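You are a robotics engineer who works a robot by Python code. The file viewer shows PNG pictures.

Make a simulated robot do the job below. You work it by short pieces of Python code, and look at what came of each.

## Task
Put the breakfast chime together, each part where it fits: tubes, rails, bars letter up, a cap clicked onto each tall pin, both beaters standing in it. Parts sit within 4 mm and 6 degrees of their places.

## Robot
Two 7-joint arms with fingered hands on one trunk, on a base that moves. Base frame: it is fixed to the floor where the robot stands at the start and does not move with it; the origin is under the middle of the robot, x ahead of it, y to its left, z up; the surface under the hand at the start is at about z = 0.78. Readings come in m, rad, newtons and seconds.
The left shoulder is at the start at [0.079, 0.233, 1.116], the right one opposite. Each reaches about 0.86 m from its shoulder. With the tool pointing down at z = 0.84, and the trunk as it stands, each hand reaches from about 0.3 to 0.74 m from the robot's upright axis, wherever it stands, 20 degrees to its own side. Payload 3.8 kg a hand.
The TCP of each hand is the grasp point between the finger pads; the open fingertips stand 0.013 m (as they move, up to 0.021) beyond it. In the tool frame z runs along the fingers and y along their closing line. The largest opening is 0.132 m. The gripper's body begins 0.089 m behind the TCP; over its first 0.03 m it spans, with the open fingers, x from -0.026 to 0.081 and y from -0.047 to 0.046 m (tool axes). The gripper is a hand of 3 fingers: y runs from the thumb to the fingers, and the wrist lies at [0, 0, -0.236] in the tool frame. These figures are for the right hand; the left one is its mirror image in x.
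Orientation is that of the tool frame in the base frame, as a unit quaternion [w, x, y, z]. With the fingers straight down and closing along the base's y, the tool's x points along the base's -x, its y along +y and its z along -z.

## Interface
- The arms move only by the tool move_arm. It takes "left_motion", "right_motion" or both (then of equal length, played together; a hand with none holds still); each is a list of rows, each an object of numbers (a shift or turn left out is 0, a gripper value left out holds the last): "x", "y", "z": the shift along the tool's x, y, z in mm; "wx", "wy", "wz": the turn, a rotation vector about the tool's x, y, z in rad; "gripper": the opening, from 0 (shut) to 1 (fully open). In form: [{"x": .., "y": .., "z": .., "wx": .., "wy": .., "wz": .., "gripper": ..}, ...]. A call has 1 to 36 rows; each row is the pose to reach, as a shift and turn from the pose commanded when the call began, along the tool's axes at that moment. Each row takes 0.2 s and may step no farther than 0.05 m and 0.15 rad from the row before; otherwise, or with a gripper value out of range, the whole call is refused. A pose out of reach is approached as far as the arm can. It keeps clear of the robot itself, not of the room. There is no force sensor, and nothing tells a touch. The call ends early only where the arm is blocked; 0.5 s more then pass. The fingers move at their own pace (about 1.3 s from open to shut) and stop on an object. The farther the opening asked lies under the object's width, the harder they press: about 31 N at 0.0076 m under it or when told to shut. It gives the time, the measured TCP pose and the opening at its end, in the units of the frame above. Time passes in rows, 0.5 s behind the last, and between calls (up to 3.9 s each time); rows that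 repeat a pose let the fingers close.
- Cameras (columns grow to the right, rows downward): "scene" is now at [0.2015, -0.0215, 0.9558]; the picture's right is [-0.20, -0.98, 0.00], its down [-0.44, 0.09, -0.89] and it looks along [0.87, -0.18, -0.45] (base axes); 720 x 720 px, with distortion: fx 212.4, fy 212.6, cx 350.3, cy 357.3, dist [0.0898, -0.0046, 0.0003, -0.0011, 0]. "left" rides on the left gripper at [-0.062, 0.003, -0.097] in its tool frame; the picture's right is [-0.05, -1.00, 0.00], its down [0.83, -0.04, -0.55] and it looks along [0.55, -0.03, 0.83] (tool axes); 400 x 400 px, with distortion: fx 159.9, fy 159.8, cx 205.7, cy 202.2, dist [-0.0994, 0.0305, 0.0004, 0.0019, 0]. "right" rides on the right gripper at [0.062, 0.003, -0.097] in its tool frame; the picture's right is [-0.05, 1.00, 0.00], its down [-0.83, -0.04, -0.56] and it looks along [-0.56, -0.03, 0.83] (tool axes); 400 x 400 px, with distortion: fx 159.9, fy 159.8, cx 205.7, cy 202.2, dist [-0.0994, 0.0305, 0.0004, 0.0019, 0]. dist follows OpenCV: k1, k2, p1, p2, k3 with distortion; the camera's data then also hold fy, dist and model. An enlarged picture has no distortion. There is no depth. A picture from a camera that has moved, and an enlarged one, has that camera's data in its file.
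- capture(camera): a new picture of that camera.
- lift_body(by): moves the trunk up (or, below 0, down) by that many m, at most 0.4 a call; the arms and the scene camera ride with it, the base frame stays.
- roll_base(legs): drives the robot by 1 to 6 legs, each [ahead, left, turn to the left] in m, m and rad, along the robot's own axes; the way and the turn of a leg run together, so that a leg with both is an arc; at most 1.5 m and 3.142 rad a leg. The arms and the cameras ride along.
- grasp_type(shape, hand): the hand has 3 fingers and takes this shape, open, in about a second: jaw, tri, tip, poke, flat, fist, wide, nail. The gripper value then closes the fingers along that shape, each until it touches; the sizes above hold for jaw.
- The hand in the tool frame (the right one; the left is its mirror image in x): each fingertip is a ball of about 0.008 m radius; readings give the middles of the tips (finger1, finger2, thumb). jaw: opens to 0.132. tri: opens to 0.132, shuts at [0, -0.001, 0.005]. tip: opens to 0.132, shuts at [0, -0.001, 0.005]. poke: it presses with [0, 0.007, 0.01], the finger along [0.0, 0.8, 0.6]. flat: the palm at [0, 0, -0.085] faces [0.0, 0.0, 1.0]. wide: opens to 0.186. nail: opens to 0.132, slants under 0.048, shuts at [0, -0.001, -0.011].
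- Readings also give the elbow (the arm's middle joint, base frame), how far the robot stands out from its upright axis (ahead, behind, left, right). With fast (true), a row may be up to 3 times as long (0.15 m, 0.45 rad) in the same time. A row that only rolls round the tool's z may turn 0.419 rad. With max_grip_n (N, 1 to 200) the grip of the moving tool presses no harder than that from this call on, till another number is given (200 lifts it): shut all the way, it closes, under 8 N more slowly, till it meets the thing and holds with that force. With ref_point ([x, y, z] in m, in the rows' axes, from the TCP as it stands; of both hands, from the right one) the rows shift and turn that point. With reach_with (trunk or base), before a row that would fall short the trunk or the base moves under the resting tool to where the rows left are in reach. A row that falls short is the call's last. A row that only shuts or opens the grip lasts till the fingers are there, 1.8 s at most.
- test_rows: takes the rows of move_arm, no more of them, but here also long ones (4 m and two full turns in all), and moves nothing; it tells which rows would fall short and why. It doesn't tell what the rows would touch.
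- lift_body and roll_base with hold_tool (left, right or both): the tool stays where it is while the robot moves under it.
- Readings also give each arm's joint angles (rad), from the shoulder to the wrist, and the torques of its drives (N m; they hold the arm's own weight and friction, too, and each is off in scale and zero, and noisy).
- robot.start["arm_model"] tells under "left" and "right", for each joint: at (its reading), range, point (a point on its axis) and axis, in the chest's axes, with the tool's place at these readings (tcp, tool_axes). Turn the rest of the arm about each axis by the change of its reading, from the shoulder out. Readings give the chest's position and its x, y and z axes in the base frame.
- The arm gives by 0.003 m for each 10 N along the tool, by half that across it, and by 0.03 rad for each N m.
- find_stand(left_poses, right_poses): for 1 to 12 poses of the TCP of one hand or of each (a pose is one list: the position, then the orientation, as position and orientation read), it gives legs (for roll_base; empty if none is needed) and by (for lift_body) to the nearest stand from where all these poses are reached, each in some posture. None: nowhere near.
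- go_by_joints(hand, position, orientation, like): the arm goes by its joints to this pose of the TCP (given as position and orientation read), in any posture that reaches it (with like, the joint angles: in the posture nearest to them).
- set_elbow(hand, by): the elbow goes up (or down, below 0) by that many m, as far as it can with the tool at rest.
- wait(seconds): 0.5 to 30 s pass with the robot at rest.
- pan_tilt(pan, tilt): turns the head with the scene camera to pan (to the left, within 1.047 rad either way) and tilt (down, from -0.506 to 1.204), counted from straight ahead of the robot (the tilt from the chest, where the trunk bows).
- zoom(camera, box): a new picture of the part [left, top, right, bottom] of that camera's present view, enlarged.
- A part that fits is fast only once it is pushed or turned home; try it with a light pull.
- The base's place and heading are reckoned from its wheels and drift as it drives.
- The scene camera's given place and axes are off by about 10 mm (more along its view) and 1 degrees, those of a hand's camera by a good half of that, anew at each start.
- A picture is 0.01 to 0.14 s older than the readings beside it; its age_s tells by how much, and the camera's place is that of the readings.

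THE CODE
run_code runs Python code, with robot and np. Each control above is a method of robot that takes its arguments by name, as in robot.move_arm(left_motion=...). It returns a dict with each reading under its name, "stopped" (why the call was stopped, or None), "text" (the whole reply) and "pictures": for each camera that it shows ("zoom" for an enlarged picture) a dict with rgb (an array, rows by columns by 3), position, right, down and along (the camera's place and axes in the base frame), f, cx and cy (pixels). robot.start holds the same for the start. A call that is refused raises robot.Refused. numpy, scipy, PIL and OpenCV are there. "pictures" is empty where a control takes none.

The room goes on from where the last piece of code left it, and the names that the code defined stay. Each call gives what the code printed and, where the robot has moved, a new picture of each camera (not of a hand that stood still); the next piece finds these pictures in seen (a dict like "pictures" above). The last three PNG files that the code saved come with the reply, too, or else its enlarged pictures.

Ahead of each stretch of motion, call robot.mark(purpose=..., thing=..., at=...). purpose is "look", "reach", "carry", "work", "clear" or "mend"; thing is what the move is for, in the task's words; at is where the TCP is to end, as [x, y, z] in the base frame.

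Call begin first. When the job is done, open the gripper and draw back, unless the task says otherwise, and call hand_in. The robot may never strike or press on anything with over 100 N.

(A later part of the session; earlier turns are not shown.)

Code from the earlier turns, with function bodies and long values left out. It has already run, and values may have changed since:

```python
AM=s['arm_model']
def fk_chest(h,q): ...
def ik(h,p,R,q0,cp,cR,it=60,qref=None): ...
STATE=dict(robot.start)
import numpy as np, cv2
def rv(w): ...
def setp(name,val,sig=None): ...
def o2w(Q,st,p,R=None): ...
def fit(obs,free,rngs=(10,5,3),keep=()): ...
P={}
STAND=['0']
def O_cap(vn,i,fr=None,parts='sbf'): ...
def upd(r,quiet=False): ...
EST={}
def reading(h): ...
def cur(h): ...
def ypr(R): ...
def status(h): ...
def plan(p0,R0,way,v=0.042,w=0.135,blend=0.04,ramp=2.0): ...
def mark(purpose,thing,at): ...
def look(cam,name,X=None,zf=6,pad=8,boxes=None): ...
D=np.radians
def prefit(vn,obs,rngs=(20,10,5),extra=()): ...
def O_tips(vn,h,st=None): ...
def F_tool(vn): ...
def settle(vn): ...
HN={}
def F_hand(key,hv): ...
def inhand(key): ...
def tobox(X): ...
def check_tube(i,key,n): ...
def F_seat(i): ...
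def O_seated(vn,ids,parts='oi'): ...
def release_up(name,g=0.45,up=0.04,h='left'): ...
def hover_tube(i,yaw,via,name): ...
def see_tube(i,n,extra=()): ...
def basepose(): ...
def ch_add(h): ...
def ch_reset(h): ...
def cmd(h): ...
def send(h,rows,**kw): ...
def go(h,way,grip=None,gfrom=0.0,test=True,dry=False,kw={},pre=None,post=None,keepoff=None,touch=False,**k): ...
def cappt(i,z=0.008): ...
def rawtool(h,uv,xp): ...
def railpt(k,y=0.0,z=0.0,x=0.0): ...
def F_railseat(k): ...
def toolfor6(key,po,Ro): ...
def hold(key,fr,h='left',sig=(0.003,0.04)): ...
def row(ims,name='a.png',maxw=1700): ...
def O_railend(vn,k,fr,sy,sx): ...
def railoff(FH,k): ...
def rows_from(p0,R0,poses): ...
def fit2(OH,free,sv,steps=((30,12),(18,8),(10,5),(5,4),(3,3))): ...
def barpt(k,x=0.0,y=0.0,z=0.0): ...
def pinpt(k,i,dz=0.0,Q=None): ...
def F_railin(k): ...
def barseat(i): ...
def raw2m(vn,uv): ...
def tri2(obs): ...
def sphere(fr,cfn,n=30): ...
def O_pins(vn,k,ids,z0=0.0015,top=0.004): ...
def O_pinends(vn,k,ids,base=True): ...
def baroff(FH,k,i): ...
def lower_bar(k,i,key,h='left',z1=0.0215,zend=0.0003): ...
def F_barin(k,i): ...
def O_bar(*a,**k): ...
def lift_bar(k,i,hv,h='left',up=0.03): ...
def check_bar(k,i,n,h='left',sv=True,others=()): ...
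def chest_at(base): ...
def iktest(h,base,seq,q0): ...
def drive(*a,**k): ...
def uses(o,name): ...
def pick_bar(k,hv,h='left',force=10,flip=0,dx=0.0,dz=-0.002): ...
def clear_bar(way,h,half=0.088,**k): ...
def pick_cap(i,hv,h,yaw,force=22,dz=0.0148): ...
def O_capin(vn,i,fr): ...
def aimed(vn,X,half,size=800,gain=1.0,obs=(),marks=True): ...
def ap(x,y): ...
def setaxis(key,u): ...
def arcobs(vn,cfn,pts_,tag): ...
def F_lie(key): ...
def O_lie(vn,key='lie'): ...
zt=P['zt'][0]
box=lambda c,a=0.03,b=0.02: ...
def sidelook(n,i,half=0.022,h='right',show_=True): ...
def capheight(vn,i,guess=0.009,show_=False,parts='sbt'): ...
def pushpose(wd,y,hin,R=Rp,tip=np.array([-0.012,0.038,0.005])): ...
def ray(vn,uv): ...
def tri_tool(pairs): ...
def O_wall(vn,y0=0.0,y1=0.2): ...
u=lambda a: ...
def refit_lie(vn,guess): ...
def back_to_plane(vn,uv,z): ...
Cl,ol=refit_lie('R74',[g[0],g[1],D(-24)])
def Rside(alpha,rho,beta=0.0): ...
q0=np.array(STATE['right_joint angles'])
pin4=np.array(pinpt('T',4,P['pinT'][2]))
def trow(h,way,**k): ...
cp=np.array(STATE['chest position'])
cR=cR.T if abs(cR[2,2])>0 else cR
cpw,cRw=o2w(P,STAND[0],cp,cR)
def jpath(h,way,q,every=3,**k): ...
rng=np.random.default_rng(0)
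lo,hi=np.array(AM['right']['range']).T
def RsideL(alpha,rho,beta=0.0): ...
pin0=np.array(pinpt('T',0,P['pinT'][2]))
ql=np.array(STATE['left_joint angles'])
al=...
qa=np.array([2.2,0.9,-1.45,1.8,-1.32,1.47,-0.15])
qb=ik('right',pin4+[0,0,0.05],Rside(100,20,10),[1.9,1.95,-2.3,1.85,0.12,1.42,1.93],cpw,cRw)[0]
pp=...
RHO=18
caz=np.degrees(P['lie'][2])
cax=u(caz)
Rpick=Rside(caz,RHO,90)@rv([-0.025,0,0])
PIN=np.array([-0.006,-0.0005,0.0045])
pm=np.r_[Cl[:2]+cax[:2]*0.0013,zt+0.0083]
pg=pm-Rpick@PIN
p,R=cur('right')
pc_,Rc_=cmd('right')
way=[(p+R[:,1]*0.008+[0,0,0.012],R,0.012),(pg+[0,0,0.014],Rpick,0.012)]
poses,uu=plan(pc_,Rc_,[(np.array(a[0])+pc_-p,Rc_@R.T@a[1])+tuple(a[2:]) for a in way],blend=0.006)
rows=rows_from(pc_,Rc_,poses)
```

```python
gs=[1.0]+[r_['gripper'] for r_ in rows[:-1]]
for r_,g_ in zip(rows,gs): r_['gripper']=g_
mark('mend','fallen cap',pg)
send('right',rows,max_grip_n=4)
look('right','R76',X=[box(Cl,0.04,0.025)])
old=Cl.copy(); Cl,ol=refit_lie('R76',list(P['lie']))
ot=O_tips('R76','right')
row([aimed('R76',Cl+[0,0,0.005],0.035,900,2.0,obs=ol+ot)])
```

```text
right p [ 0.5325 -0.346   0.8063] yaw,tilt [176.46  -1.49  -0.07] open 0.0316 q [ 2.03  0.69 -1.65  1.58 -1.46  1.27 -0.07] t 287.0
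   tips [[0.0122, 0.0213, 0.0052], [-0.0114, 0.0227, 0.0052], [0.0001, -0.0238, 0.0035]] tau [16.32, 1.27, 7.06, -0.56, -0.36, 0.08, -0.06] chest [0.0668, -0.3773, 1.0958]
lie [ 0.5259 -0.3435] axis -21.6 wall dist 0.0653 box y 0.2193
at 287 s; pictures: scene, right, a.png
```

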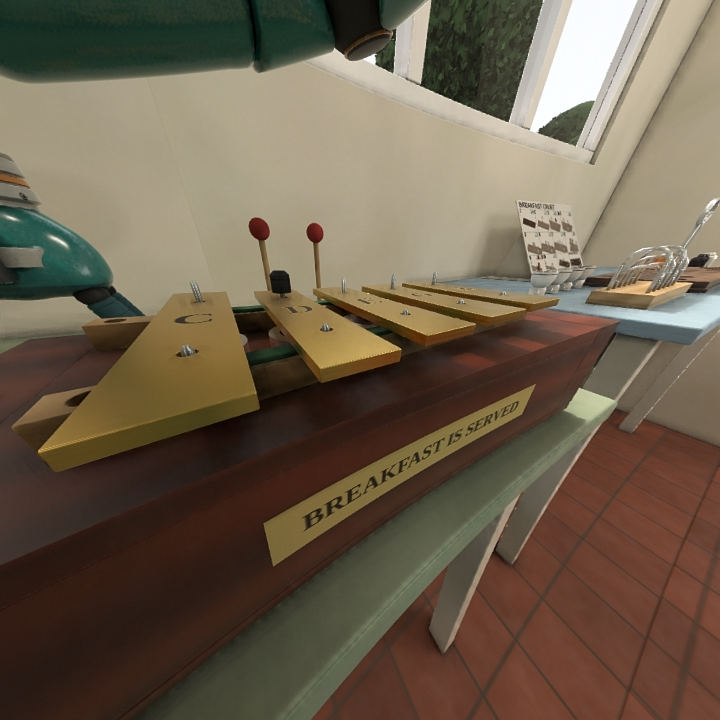

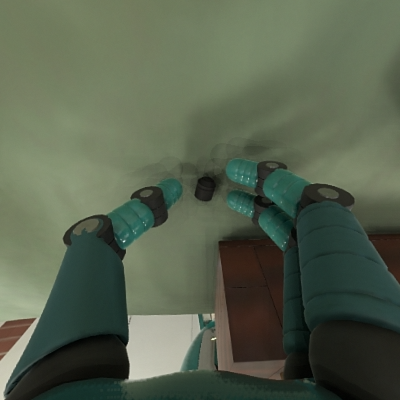

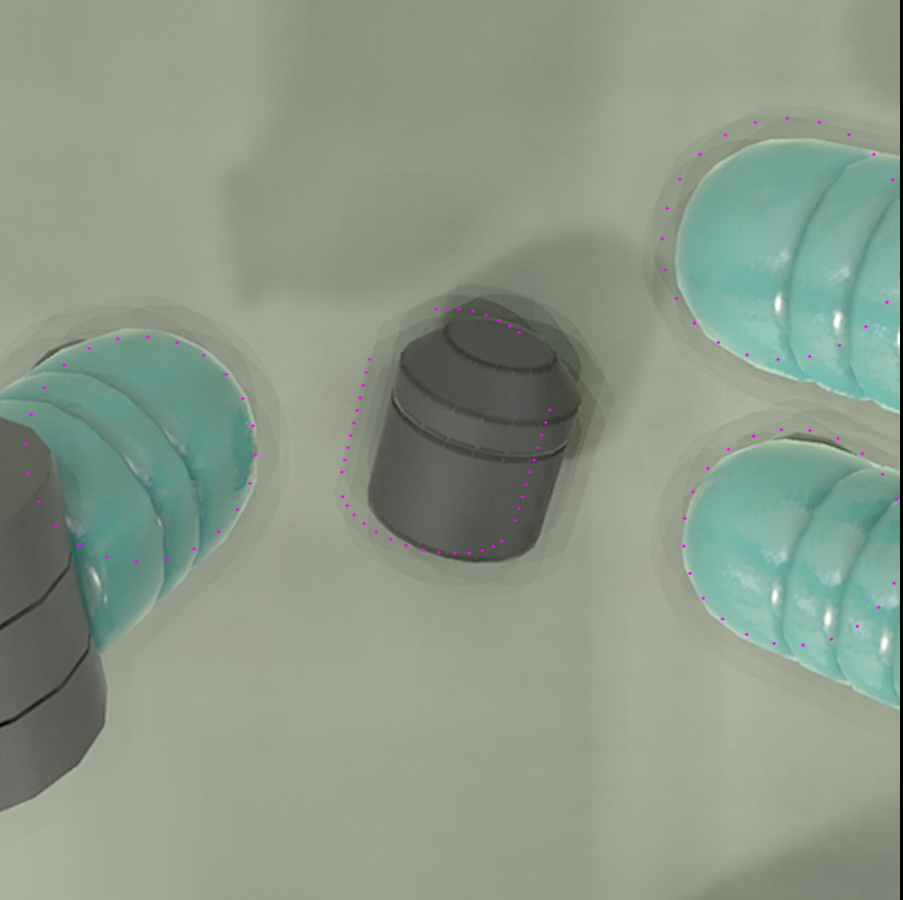

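```python
g=back_to_plane('R76',ap(475,438),zt+0.0074); Cl,ol=refit_lie('R76',[g[0],g[1],D(-21.5)]); im=aimed('R76',Cl+[0,0,0.005],0.03,800,2.0,obs=ol)
caz=np.degrees(P['lie'][2]); cax=u(caz); Rpick=Rside(caz,RHO,90)@rv([-0.035,0,0])
pm=np.r_[Cl[:2]+cax[:2]*0.0013,zt+0.0088]; pg=pm-Rpick@PIN; print(pg)
go('right',[(np.r_[pg[:2],pg[2]+0.005],Rpick,0.008),(pg,Rpick,0.004)],blend=0.003,grip=0.023/0.132,touch=True)
look('right','R77',X=[box(Cl,0.04,0.025)])
ol=O_lie('R77'); prefit('R77',ol,(8,4,3)); print(P['v_R77']*1000)
settle('R77'); p,R=cur('right'); nax=u(caz+90)
for t in np.array(STATE['right_fingertips']): q=p+R@t-Cl; print('tip h',round(q@cax*1000+8,1),'n',round(q@nax*1000,1),'z',round(q[2]*1000+7.4,1))
row([im,aimed('R77',Cl,0.03,800,2.0,obs=ol)])
```

```text
lie [ 0.5247 -0.3455] axis -21.2 wall dist 0.0643 box y 0.2171
[ 0.5319 -0.3466  0.7942]
right p [ 0.5321 -0.3443  0.7947] yaw,tilt [176.92  -1.94   0.4 ] open 0.021 q [ 2.01  0.67 -1.66  1.57 -1.47  1.26 -0.08] t 288.5
   tips [[0.0116, 0.0201, 0.0049], [-0.0115, 0.0184, 0.0046], [-0.0003, -0.0189, 0.0037]] tau [15.9, 1.35, 6.62, -0.75, -0.39, 0.09, -0.05] chest [0.0667, -0.3774, 1.0959]
   reading - commanded mm [0.5 1.6 0.6]
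[ 0.1465  0.3477  4.2876  0.598  -2.5464  4.3088]
tip h 29.1 n -12.7 z 6.0
tip h 6.6 n -18.2 z 6.3
tip h 5.8 n 20.8 z 6.0
at 288 s; pictures: scene, right, a.png
```

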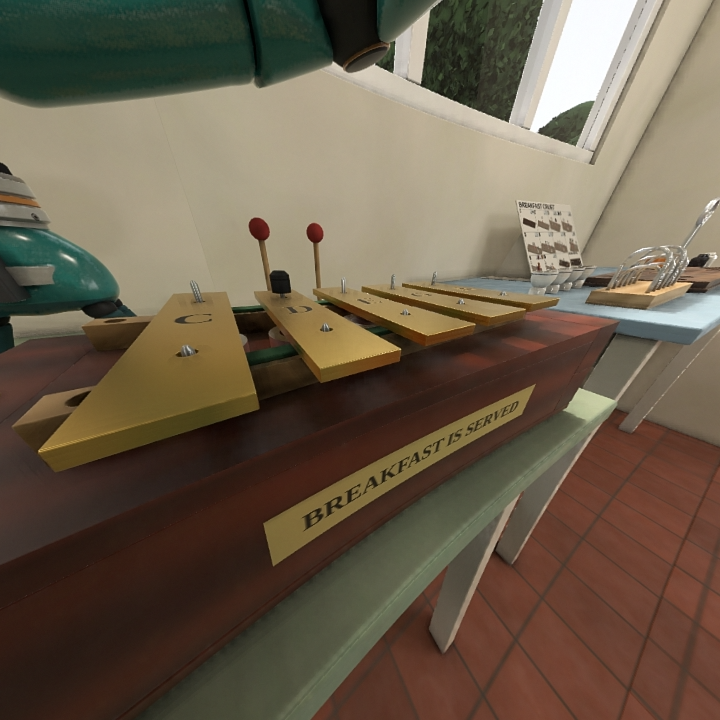

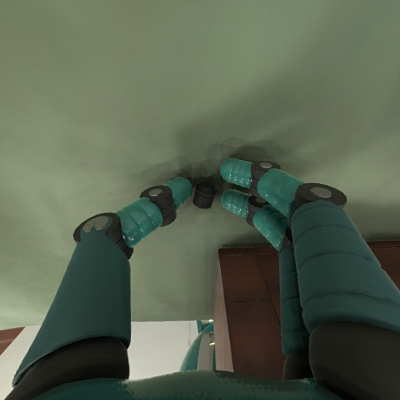

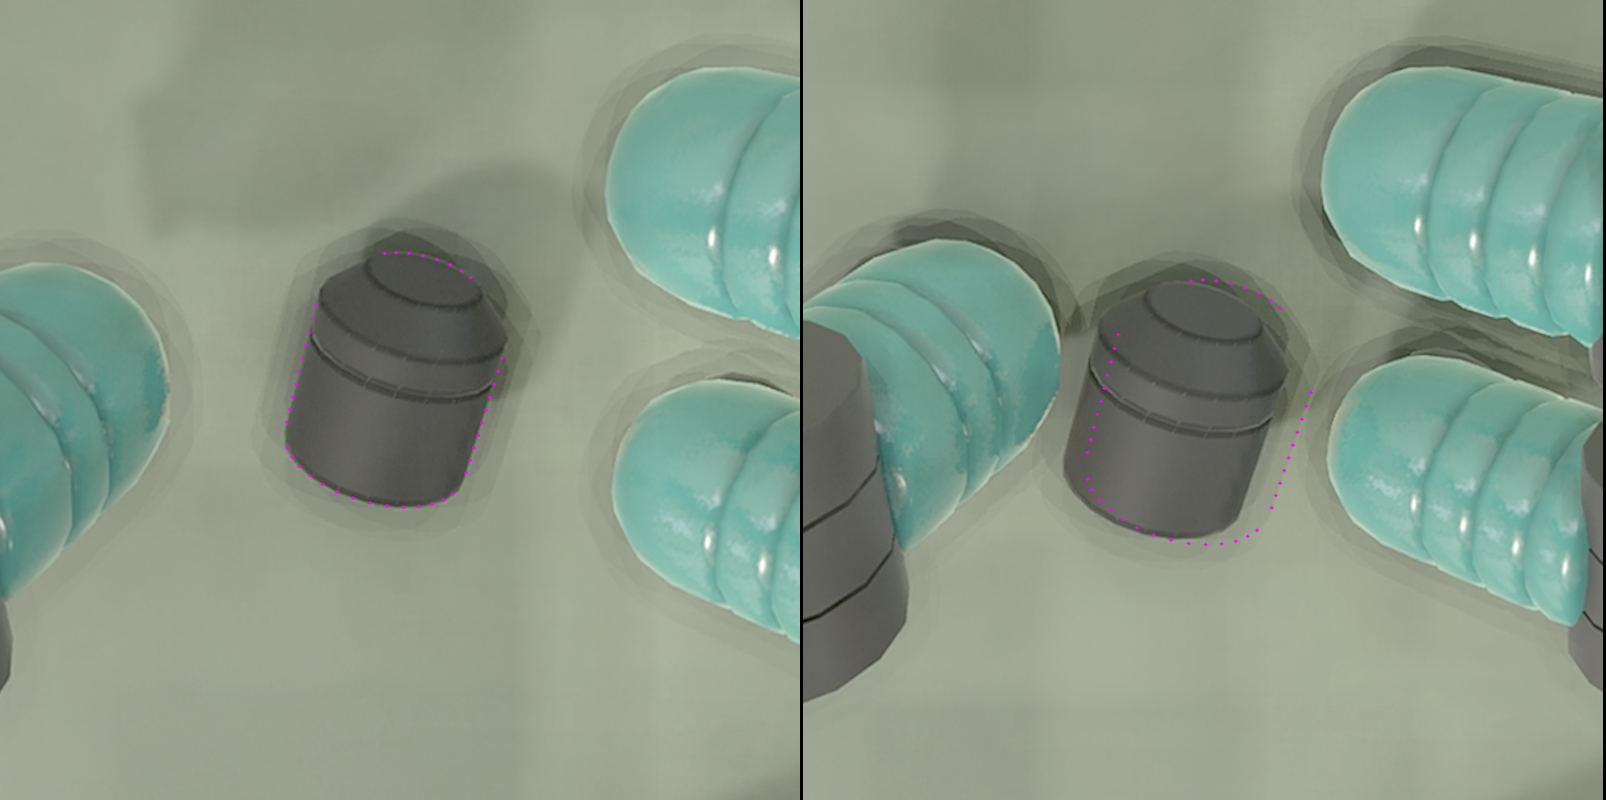

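```python
P['v_R77']=np.zeros(6); aimed('R77',Cl,0.03,800,2.0)
im=aimed('R77',Cl,0.03,800,2.0); row([im])
def dark_centroid(vn,X,half=0.02):
    im=aimed(vn,X,half,400,1.0).astype(float); g=im.mean(2); sat=im.max(2)-im.min(2)
    m=((np.abs(im[...,1]-im[...,0])<7)&(g<np.percentile(g,40))&(im[...,2]>0.9*im[...,1])).astype(np.uint8); m=cv2.morphologyEx(m,cv2.MORPH_OPEN,np.ones((7,7),np.uint8))
    n,lab,st,ce=cv2.connectedComponentsWithStats(m); k=1+np.argmax(st[1:,4]*np.exp(-np.linalg.norm(ce[1:]-200,axis=1)/100)); return ap(*ce[k]),st[k,4]
uv,a=dark_centroid('R77',Cl); print(uv,a)
g=back_to_plane('R77',uv,zt+0.0074); Cl,ol=refit_lie('R77',[g[0],g[1],D(-21.2)])
EST.clear(); p,R=cur('right'); caz=np.degrees(P['lie'][2]); cax=u(caz); nax=u(caz+90)
for t in np.array(STATE['right_fingertips']): q=p+R@t-Cl; print('tip h',round(q@cax*1000+8,1),'n',round(q@nax*1000,1),'z',round(q[2]*1000+7.4,1))
row([aimed('R77',Cl,0.03,800,2.0,obs=ol+O_tips('R77','right'))])
```

```text
[652.1553 496.1858] 599
lie [ 0.5268 -0.3466] axis -20.6 wall dist 0.0665 box y 0.2163
tip h 29.3 n -11.8 z 9.6
tip h 6.7 n -17.2 z 9.9
tip h 6.2 n 21.8 z 9.5
at 288 s; pictures: a.png
```

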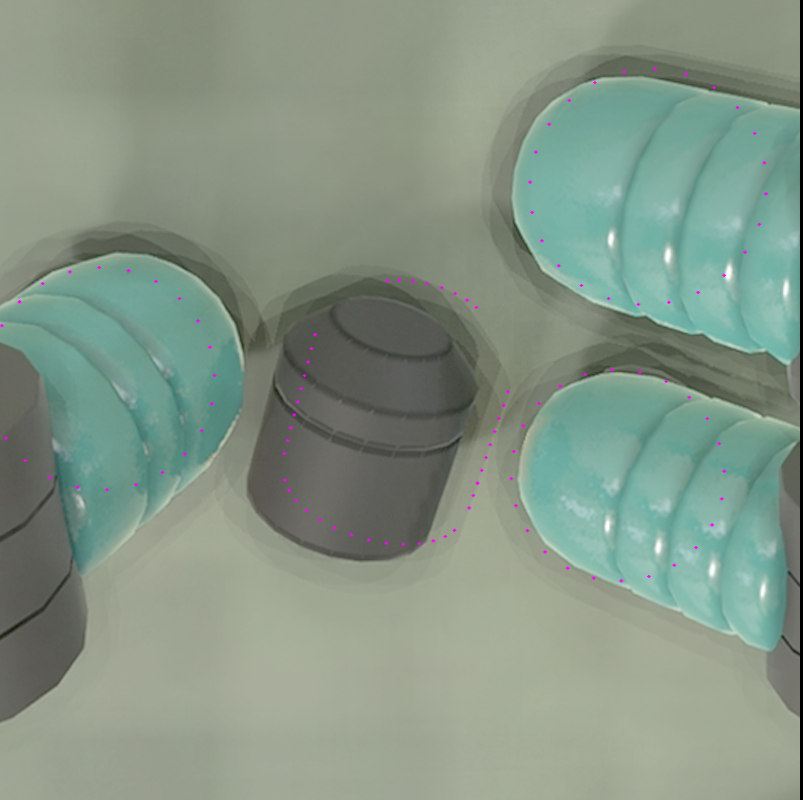

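```python
g=back_to_plane('R77',ap(362,428),zt+0.0074); setp('lie',np.array([g[0],g[1],D(-21.2)]),[0.01,0.01,0.5]); ol=O_lie('R77'); fit(ol,['lie'],(5,3)); Cl=np.r_[P['lie'][:2],zt+0.0074]; print(P['lie'],np.degrees(P['lie'][2]))
p,R=cur('right'); caz=np.degrees(P['lie'][2]); cax=u(caz); nax=u(caz+90)
def tiprep(T):
    for t in T: q=p+R@np.array(t)-Cl; print('tip h',round(q@cax*1000+8,1),'n',round(q@nax*1000,1),'z',round(q[2]*1000+7.4,1))
tiprep(STATE['right_fingertips']); print('at contact'); tiprep([[0.012,0.0137,0.005],[-0.012,0.0137,0.005],[0,-0.0147,0.004]])
row([aimed('R77',Cl,0.03,800,2.0,obs=ol+O_tips('R77','right'))])
```

```text
[ 0.5249 -0.3434 -0.3706] -21.23460675155283
tip h 32.3 n -13.9 z 9.6
tip h 9.8 n -19.4 z 9.9
tip h 8.8 n 19.5 z 9.5
at contact
tip h 30.6 n -7.7 z 9.3
tip h 7.8 n -15.1 z 9.4
tip h 10.4 n 15.6 z 9.4
at 288 s; pictures: a.png
```

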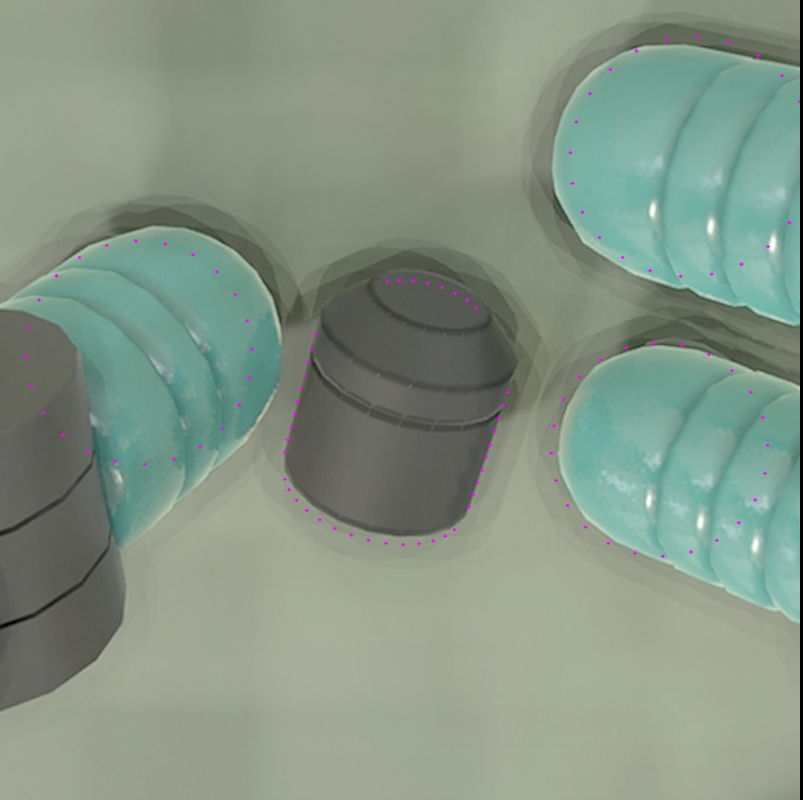

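```python
p,R=cur('right'); 
go('right',[(p+cax*0.0009+nax*0.001+[0,0,-0.0006],R,0.004)],post=0.008/0.132,kw=dict(max_grip_n=4),touch=True)
look('right','R78',X=[box(Cl,0.04,0.025)])
row([aimed('R78',Cl,0.03,800,2.0)])
```

```text
right p [ 0.5328 -0.3453  0.793 ] yaw,tilt [176.92  -1.94   0.4 ] open 0.0113 q [ 2.01  0.67 -1.66  1.56 -1.47  1.27 -0.09] t 289.8
   tips [[0.0117, 0.0104, 0.0044], [-0.0118, 0.0128, 0.0053], [0.0002, -0.013, 0.0035]] tau [16.02, 0.47, 6.59, -1.23, -0.36, 0.26, -0.08] chest [0.0668, -0.3773, 1.0958]
   reading - commanded mm [-0.  -0.  -0.5]
at 290 s; pictures: scene, right, a.png
```

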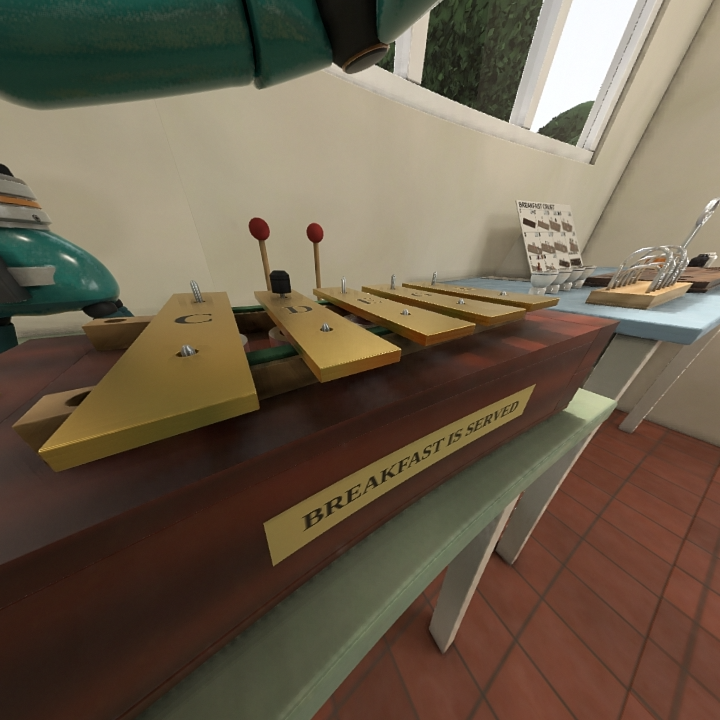

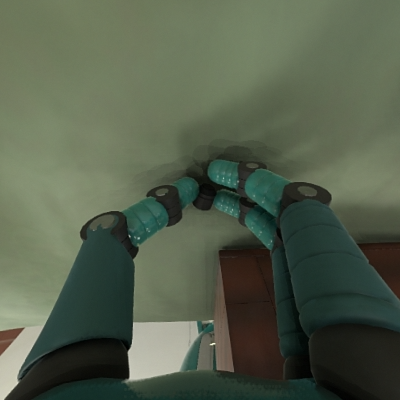

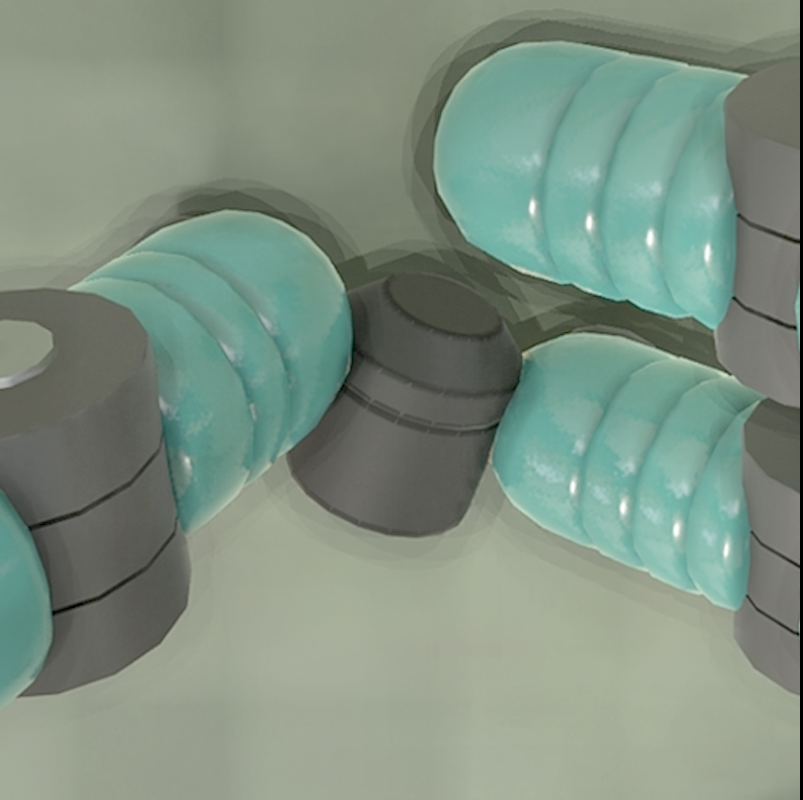

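```python
g=back_to_plane('R78',ap(405,405),zt+0.0074); setp('lie',np.array([g[0],g[1],D(-26)]),[0.01,0.01,0.5]); ol=O_lie('R78'); fit(ol,['lie'],(5,3)); print(P['lie'],np.degrees(P['lie'][2])); im=aimed('R78',Cl,0.03,800,2.0,obs=ol)
print(F_lie(P) if not callable(F_lie(P)) else 'factory')
p,R=cur('right'); T78=(p.copy(),R.copy())
mark('carry','cap',pin4)
go('right',[(p+[0,0,0.02],R,0.005)])
look('right','R79',X=[box(Cl+[0,0,0.02],0.04,0.025)])
row([im,aimed('R79',Cl+[0,0,0.02],0.03,800,2.0)])
```

```text
[ 0.5245 -0.3436 -0.4278] -24.508973785159235
factory
right p [ 0.5331 -0.3451  0.8135] yaw,tilt [176.92  -1.94   0.28] open 0.0108 q [ 2.04  0.69 -1.64  1.58 -1.44  1.3  -0.09] t 291.3
   tips [[0.0117, 0.0104, 0.0044], [-0.0122, 0.0115, 0.0053], [0.0002, -0.013, 0.0035]] tau [16.83, 1.71, 7.26, -0.85, -0.27, 0.16, -0.09] chest [0.0668, -0.3773, 1.0958]
   reading - commanded mm [0.2 0.1 0.1]
at 291 s; pictures: scene, right, a.png
```

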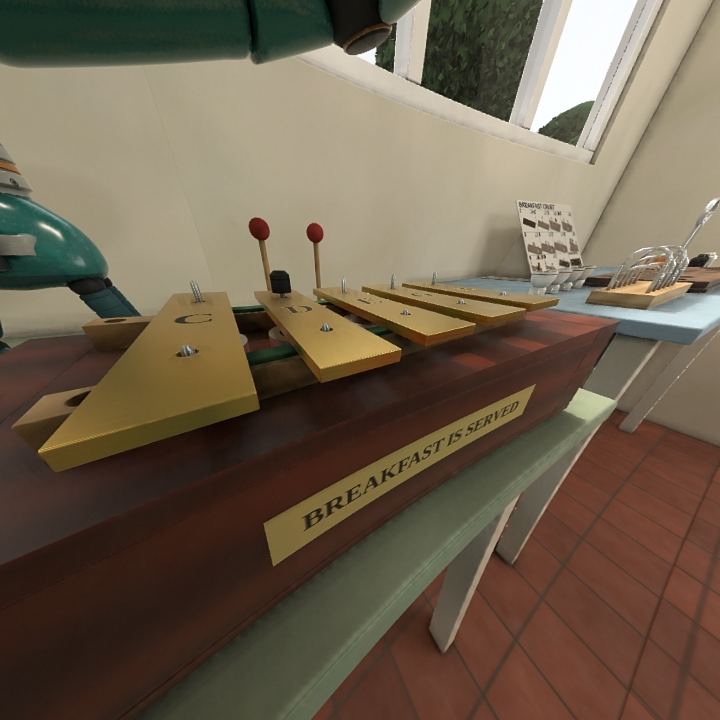

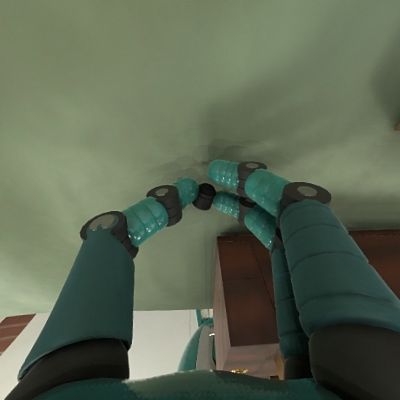

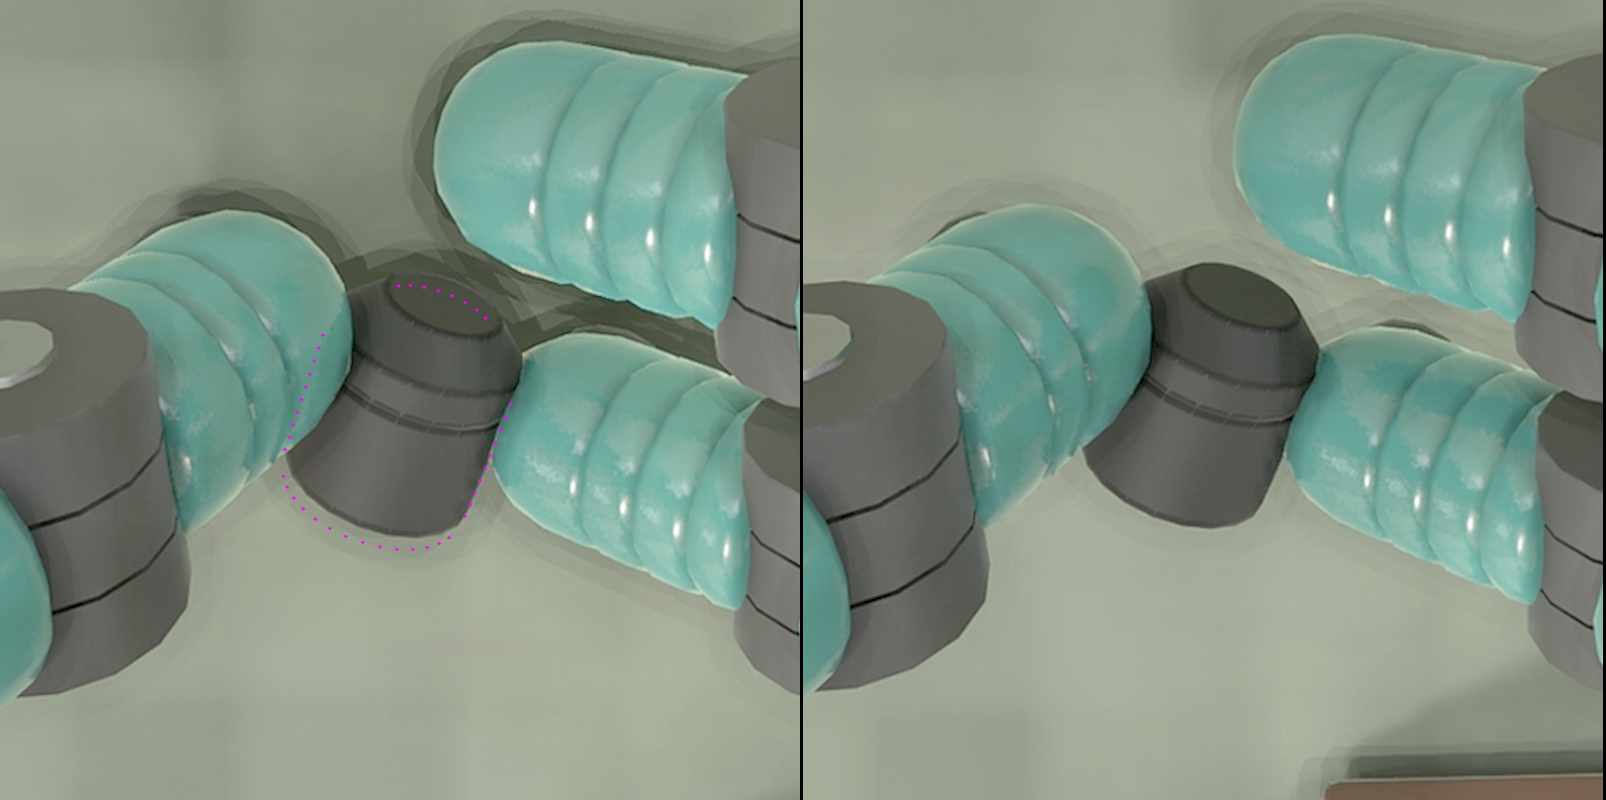

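```python
c_=u(-24.5); Ro=np.array([np.cross(u(65.5),c_),u(65.5),c_]).T; po=np.r_[P['lie'][:2],zt+0.0074]+c_*(-0.007)
pT,RT=T78; HN['h_k3']=RT.T@Ro; setp('h_k3',np.r_[RT.T@(po-pT),0,0,0],[0.003]*3+[0.15]*3)
def caprep(key):
    d,Ri=inhand(key); a=Ri[:,2]; print(key,'bottom mm',(d*1000).round(1),'middle',((d+a*0.008)*1000).round(1),'axis',a.round(3),'rho',np.degrees(np.arctan2(a[1],abs(a[0]))).round(1),'towards wrist',np.degrees(np.arcsin(-a[2])).round(1))
def O_ch(vn,key):
    fr=F_hand(key,vn); return O_capin(vn,3,fr)[:2]+[O_capin(vn,3,fr)[3]]+O_cap(vn,3,fr,parts='s')
ims=[]
look('right','R80',X=[box(Cl+[0,0,0.02],0.04,0.025)])
for vn in('R78','R79','R80'):
    o=O_ch(vn,'h_k3'); fit(o,['h_k3'],(6,4,3)); caprep('h_k3'); ims.append(aimed(vn,F_hand('h_k3',vn)(P)[0]+c_*0.008,0.016,560,2.4,obs=o))
row(ims)
```

```text
h_k3 bottom mm [-12.8  -3.7   1.4] middle [-5.5 -0.7  2. ] axis [0.921 0.384 0.067] rho 22.6 towards wrist -3.8
h_k3 bottom mm [-12.2  -4.    1.3] middle [-4.9 -0.8  1.7] axis [0.917 0.395 0.046] rho 23.3 towards wrist -2.7
h_k3 bottom mm [-12.7  -3.9   2.1] middle [-5.3 -0.8  2.4] axis [0.919 0.393 0.041] rho 23.2 towards wrist -2.3
at 291 s; pictures: a.png
```

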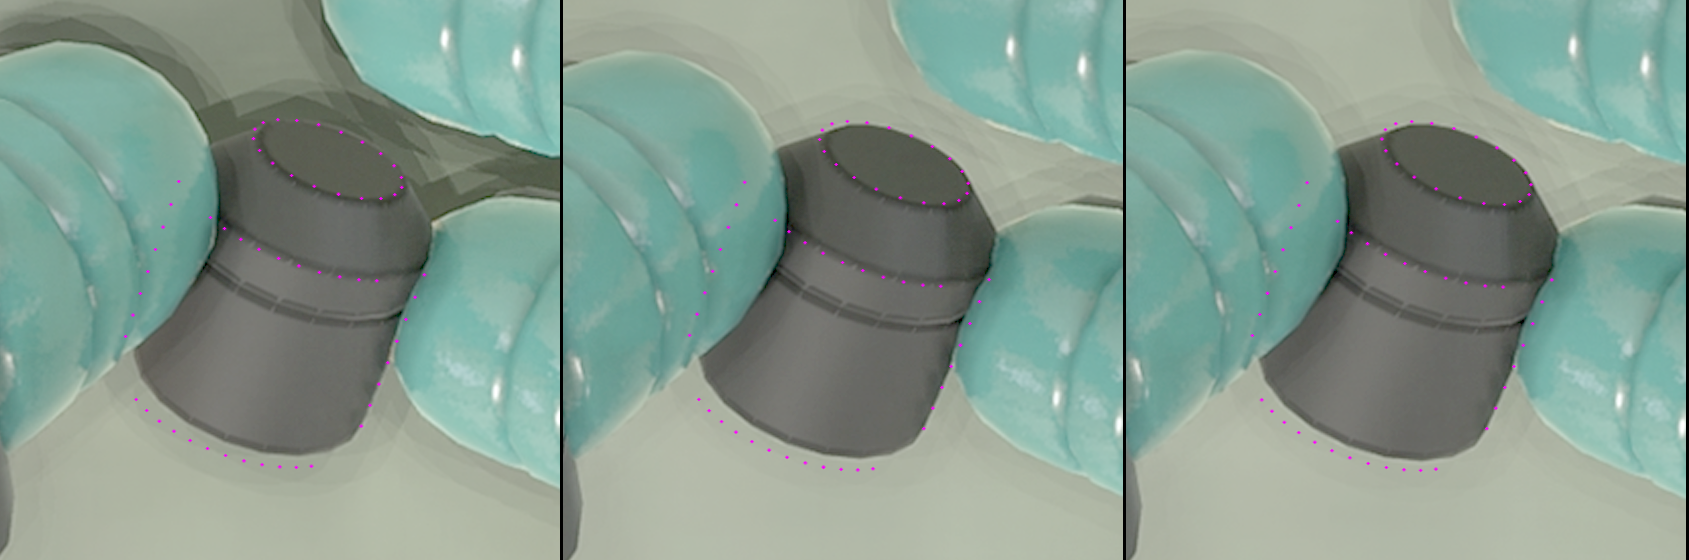

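```python
d,Ri=inhand('h_k3'); Rend=Rside(100,23,6); pend=pin4+[0,0,0.014]-Rend@d; print(pend)
q0=np.array(STATE['right_joint angles']); p,R=cur('right')
qa=ik('right',np.array([0.53,-0.35,0.93]),R,q0,cpw,cRw)[0]
qb=ik('right',pend+[0,0,0.03],Rend,[1.9,1.95,-2.3,1.85,0.12,1.42,1.93],cpw,cRw)[0]; print(qa.round(2),qb.round(2))
Rt=[cRw@fk_chest('right',qa+(qb-qa)*t)[1] for t in np.linspace(0,1,7)]
Pt=[[0.53,-0.35,0.90],[0.52,-0.39,0.985],[0.48,-0.47,1.005],[0.44,-0.54,1.005],[0.41,-0.60,1.0],[0.385,-0.645,0.99],pend+[0,0,0.025]]
way=[(np.array(a),b) for a,b in zip(Pt,Rt)]; way[0]=(way[0][0],R,0.03); way[-1]=(way[-1][0],Rend); way.append((pend,Rend,0.012))
jpath('right',way,q0,every=4,v=0.04,w=0.145)
pc_,Rc_=cmd('right'); poses,uu=plan(pc_,Rc_,way,v=0.04,w=0.145); rows=rows_from(pc_,Rc_,poses); print(len(rows))
print(robot.test_rows(right_motion=rows[::2]+[rows[-1]])['text'][:300])
```

```text
[ 0.3725 -0.6602  0.9469]
[ 2.2   0.77 -1.54  1.6  -1.28  1.47 -0.12] [ 1.99  2.1  -2.21  1.92  0.05  1.44  2.11]
0 [ 0.533 -0.346  0.821] [ 2.04  0.69 -1.63  1.58 -1.43  1.3  -0.09] 0.0 elbow [ 0.46 -0.62  1.14] wrist [ 0.53 -0.34  1.06]
4 [ 0.528 -0.36   0.92 ] [ 2.18  0.78 -1.55  1.58 -1.25  1.47 -0.02] 0.0 elbow [ 0.45 -0.63  1.19] wrist [ 0.54 -0.35  1.16]
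8 [ 0.514 -0.401  0.983] [ 2.24  0.9  -1.54  1.5  -0.97  1.63  0.35] 0.0 elbow [ 0.44 -0.67  1.22] wrist [ 0.58 -0.4   1.21]
12 [ 0.481 -0.467  1.002] [ 2.23  1.13 -1.59  1.61 -0.76  1.64  0.75] 0.0 elbow [ 0.42 -0.74  1.22] wrist [ 0.59 -0.49  1.21]
16 [ 0.448 -0.526  1.005] [ 2.2   1.37 -1.68  1.72 -0.57  1.62  1.11] 0.0 elbow [ 0.38 -0.81  1.21] wrist [ 0.59 -0.59  1.19]
20 [ 0.421 -0.579  1.002] [ 2.15  1.61 -1.79  1.79 -0.42  1.6   1.41] 0.0 elbow [ 0.32 -0.86  1.2 ] wrist [ 0.57 -0.7   1.15]
24 [ 0.397 -0.623  0.995] [ 2.07  1.83 -1.9   1.83 -0.26  1.57  1.69] 0.0 elbow [ 0.26 -0.9   1.19] wrist [ 0.53 -0.79  1.1 ]
28 [ 0.381 -0.65   0.983] [ 1.96  1.99 -2.03  1.86 -0.08  1.52  1.92] 0.0 elbow [ 0.21 -0.92  1.18] wrist [ 0.47 -0.86  1.04]
32 [ 0.372 -0.66   0.959] [ 1.86  2.04 -2.16  1.9   0.08  1.44  2.01] 0.0 elbow [ 0.19 -0.92  1.18] wrist [ 0.41 -0.89  0.98]
34 [ 0.372 -0.66   0.947] [ 1.84  2.01 -2.19  1.89  0.1   1.43  1.97] 0.0 elbow [ 0.2  -0.92  1.18] wrist [ 0.41 -0.89  0.97]
35
every row is in reach
right fingertips at the last pose, as now bent (base frame): [[0.377, -0.65, 0.962], [0.388, -0.649, 0.94], [0.361, -0.656, 0.942]]
at 291 s; pictures: scene
```

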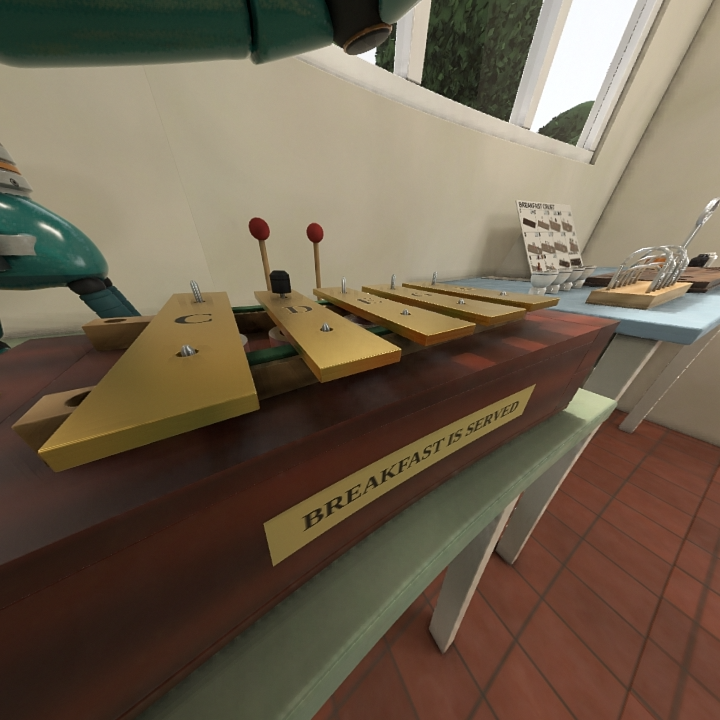

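```python
upd(robot.wait(seconds=3)); status('right')
look('right','R81',X=[box(Cl+[0,0,0.02],0.04,0.025)])
row([aimed(vn,F_hand('h_k3',vn)(P)[0]+c_*0.008,0.016,700,2.4,obs=O_ch(vn,'h_k3')) for vn in('R80','R81')])
```

```text
right p [ 0.533  -0.345   0.8133] yaw,tilt [176.92  -1.94   0.4 ] open 0.0108 q [ 2.04  0.69 -1.64  1.58 -1.44  1.3  -0.09] t 294.3
   tips [[0.0117, 0.0104, 0.0044], [-0.0122, 0.0115, 0.0053], [0.0002, -0.013, 0.0035]] tau [16.25, 1.17, 7.11, -0.99, -0.36, 0.1, -0.1] chest [0.0668, -0.3773, 1.0958]
at 294 s; pictures: scene, a.png
```

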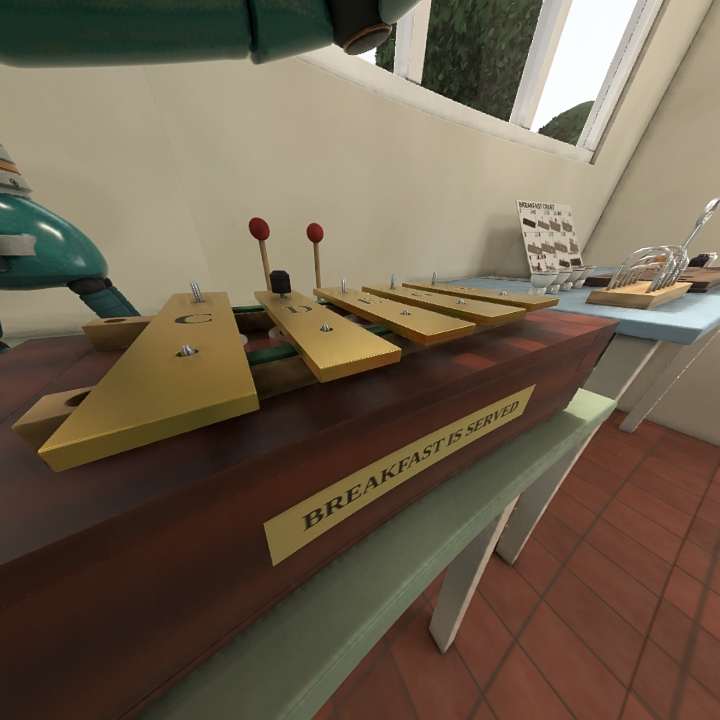

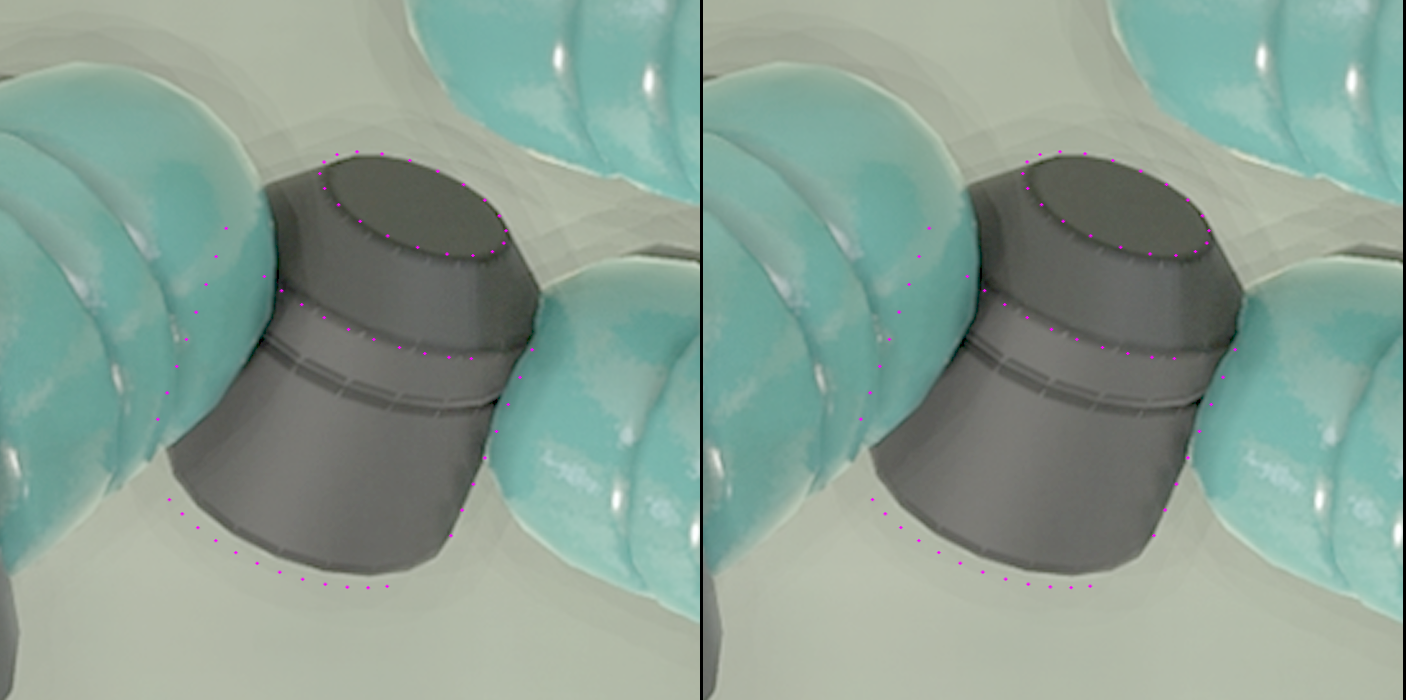

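```python
mark('carry','cap',pend)
go('right',way,v=0.04,w=0.145,keepoff=False)
look('right','R82',X=[box(pin4+[0,0,0.01],0.04,0.035),box(pinpt('T',3,0.02),0.025),box(pinpt('T',2,0.02),0.025),box(pinpt('S',4,0.015),0.025)])
look('scene','S82',X=[box(pin4+[0,0,0.01],0.06,0.04)])
fr=F_hand('h_k3','R82')
o1=O_ch('R82','h_k3')+O_pins('R82','T',[2,3,4],z0=0.007); o2=O_cap('S82',3,fr,parts='sb')+O_pins('S82','T',[3,4],z0=0.007)
row([aimed('R82',pin4+[0,0,0.01],0.04,800,1.6,obs=o1),aimed('S82',pin4+[0,0,0.01],0.045,800,1.6,obs=o2)])
```

```text
right p [ 0.3726 -0.6606  0.9466] yaw,tilt [-56.82  82.67  14.73] open 0.0071 q [ 1.79  2.02 -2.11  1.89  0.1   1.44  1.98] t 301.7
   tips [[0.0117, 0.0104, 0.0044], [-0.0124, 0.0127, 0.0054], [0.0001, -0.0132, 0.0035]] tau [3.34, 1.0, 5.38, -0.46, 0.23, 0.64, -0.05] chest [0.068, -0.3784, 1.0941]
   reading - commanded mm [ 0.  -0.3 -0.2]
at 302 s; pictures: scene, right, a.png
```

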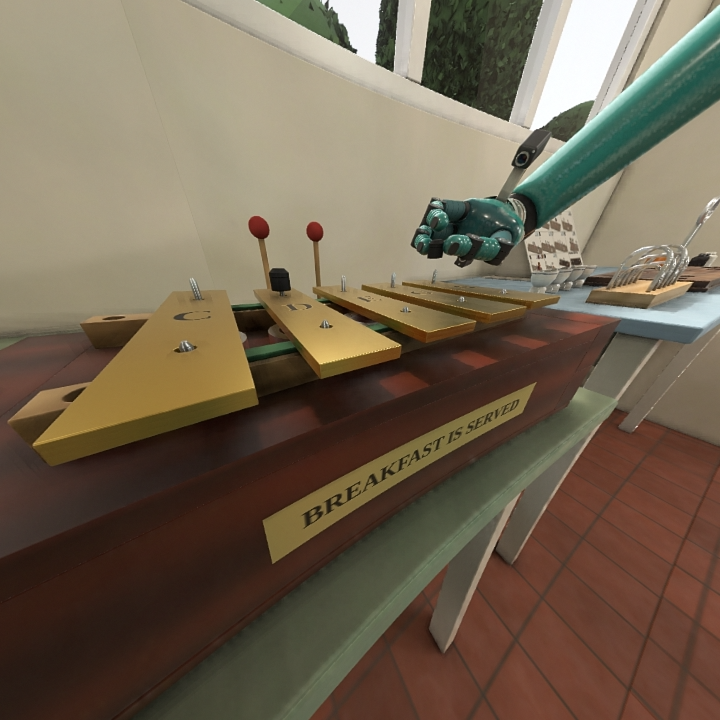

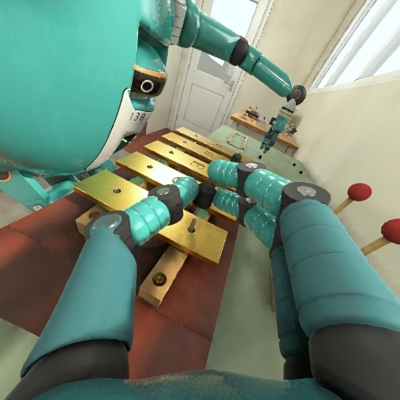

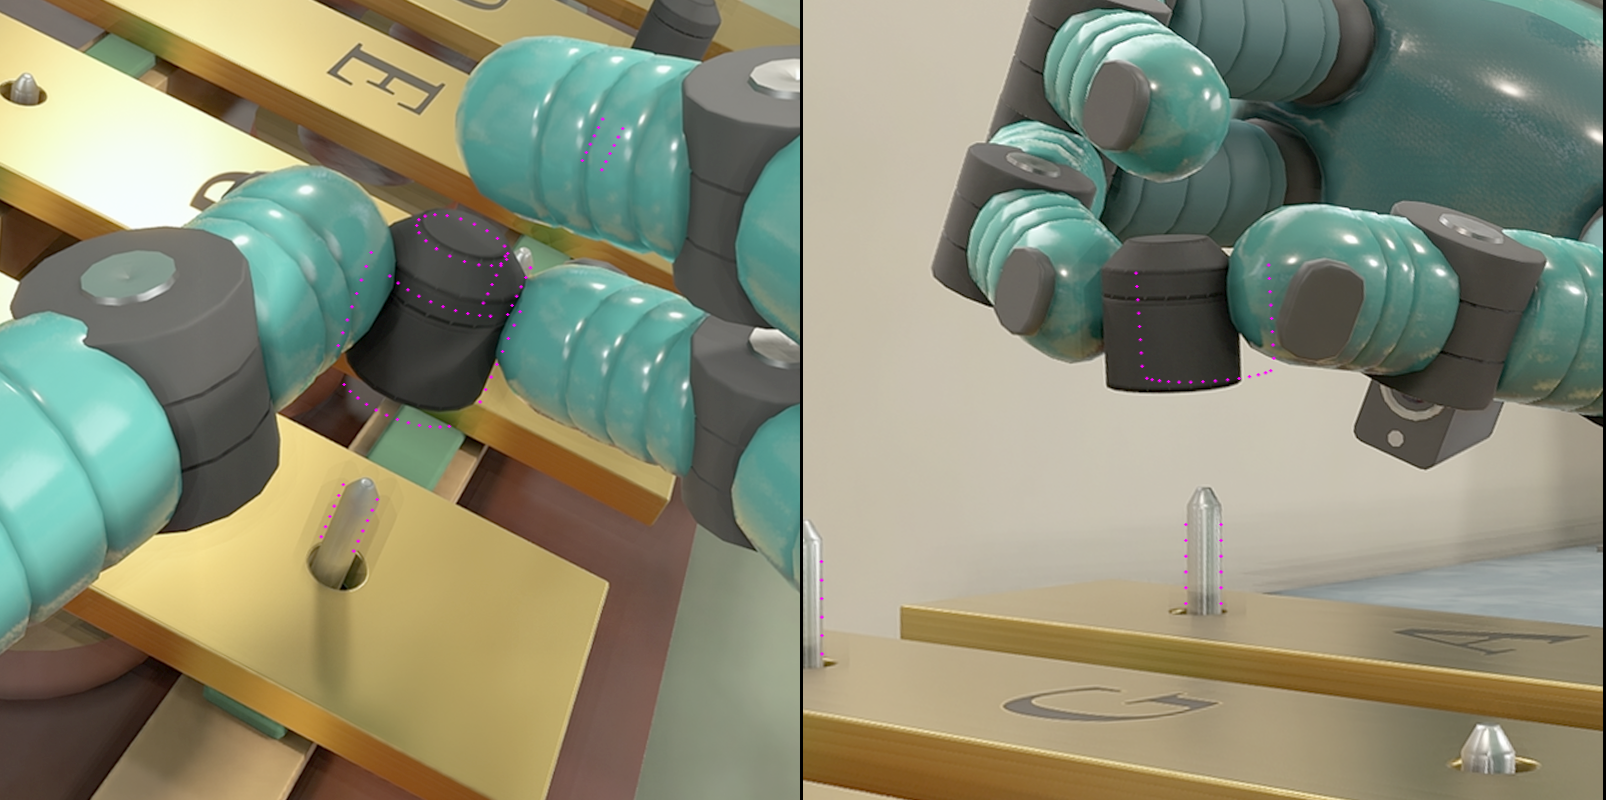

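```python
ob=O_pins('R82','T',[4],z0=0.007)+O_bar('R82','A',F_barin('A',4))+O_bar('R82','G',F_barin('G',3))+O_bar('R82','E',F_barin('E',2))
os_=O_pins('S82','T',[3,4],z0=0.007)+O_bar('S82','A',F_barin('A',4))+O_bar('S82','G',F_barin('G',3))
fit(ob+os_,['v_R82','v_S82'],(8,4,3)); print(P['v_R82']*1000,P['v_S82']*1000)
aimed('R82',pin4+[0,0,0.01],0.04,800); ua=ap(462,233); aimed('S82',pin4+[0,0,0.01],0.045,800); ub=ap(1171-803,239)
def tri_w(pairs):
    A=np.zeros((3,3));b=np.zeros(3)
    for vn,uv in pairs:
        c,d=ray(vn,uv); M=np.eye(3)-np.outer(d,d); A+=M; b+=M@c
    return np.linalg.solve(A,b)
top_=tri_w([('R82',ua),('S82',ub)]); print('top-pin',(top_-pin4)*1000)
pT,RT=F_tool('R82')(P); HN['h_k3']=RT.T.copy(); setp('h_k3',np.r_[RT.T@(top_-[0,0,0.016]-pT),0,0,0],[0.002]*3+[0.1]*3)
oc=O_ch('R82','h_k3')+O_cap('S82',3,fr,parts='sbt')
fit(ob+os_+oc,['v_R82','v_S82','h_k3'],(6,4,3)); caprep('h_k3')
pc,Rc=fr(P); print('cap-pin mm',(pc-pin4)*1000,'axis',np.degrees(Rc[:2,2]))
row([aimed('R82',pin4+[0,0,0.01],0.03,800,2.2,obs=ob+oc),aimed('S82',pin4+[0,0,0.01],0.03,800,2.2,obs=os_+oc)])
```

```text
[-0.0623 -0.7428 -0.6354  2.7098  2.3949  2.1111] [ 0.1989 -0.4673  1.4363 -0.7753  0.3062  0.9421]
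top-pin [-0.412   6.1369 27.5002]
h_k3 bottom mm [-15.2  -3.5   8.1] middle [-7.8 -0.5  8.2] axis [0.924 0.382 0.004] rho 22.5 towards wrist -0.2
cap-pin mm [-0.1276  6.5149 11.7533] axis [-1.6762  5.965 ]
at 302 s; pictures: a.png
```

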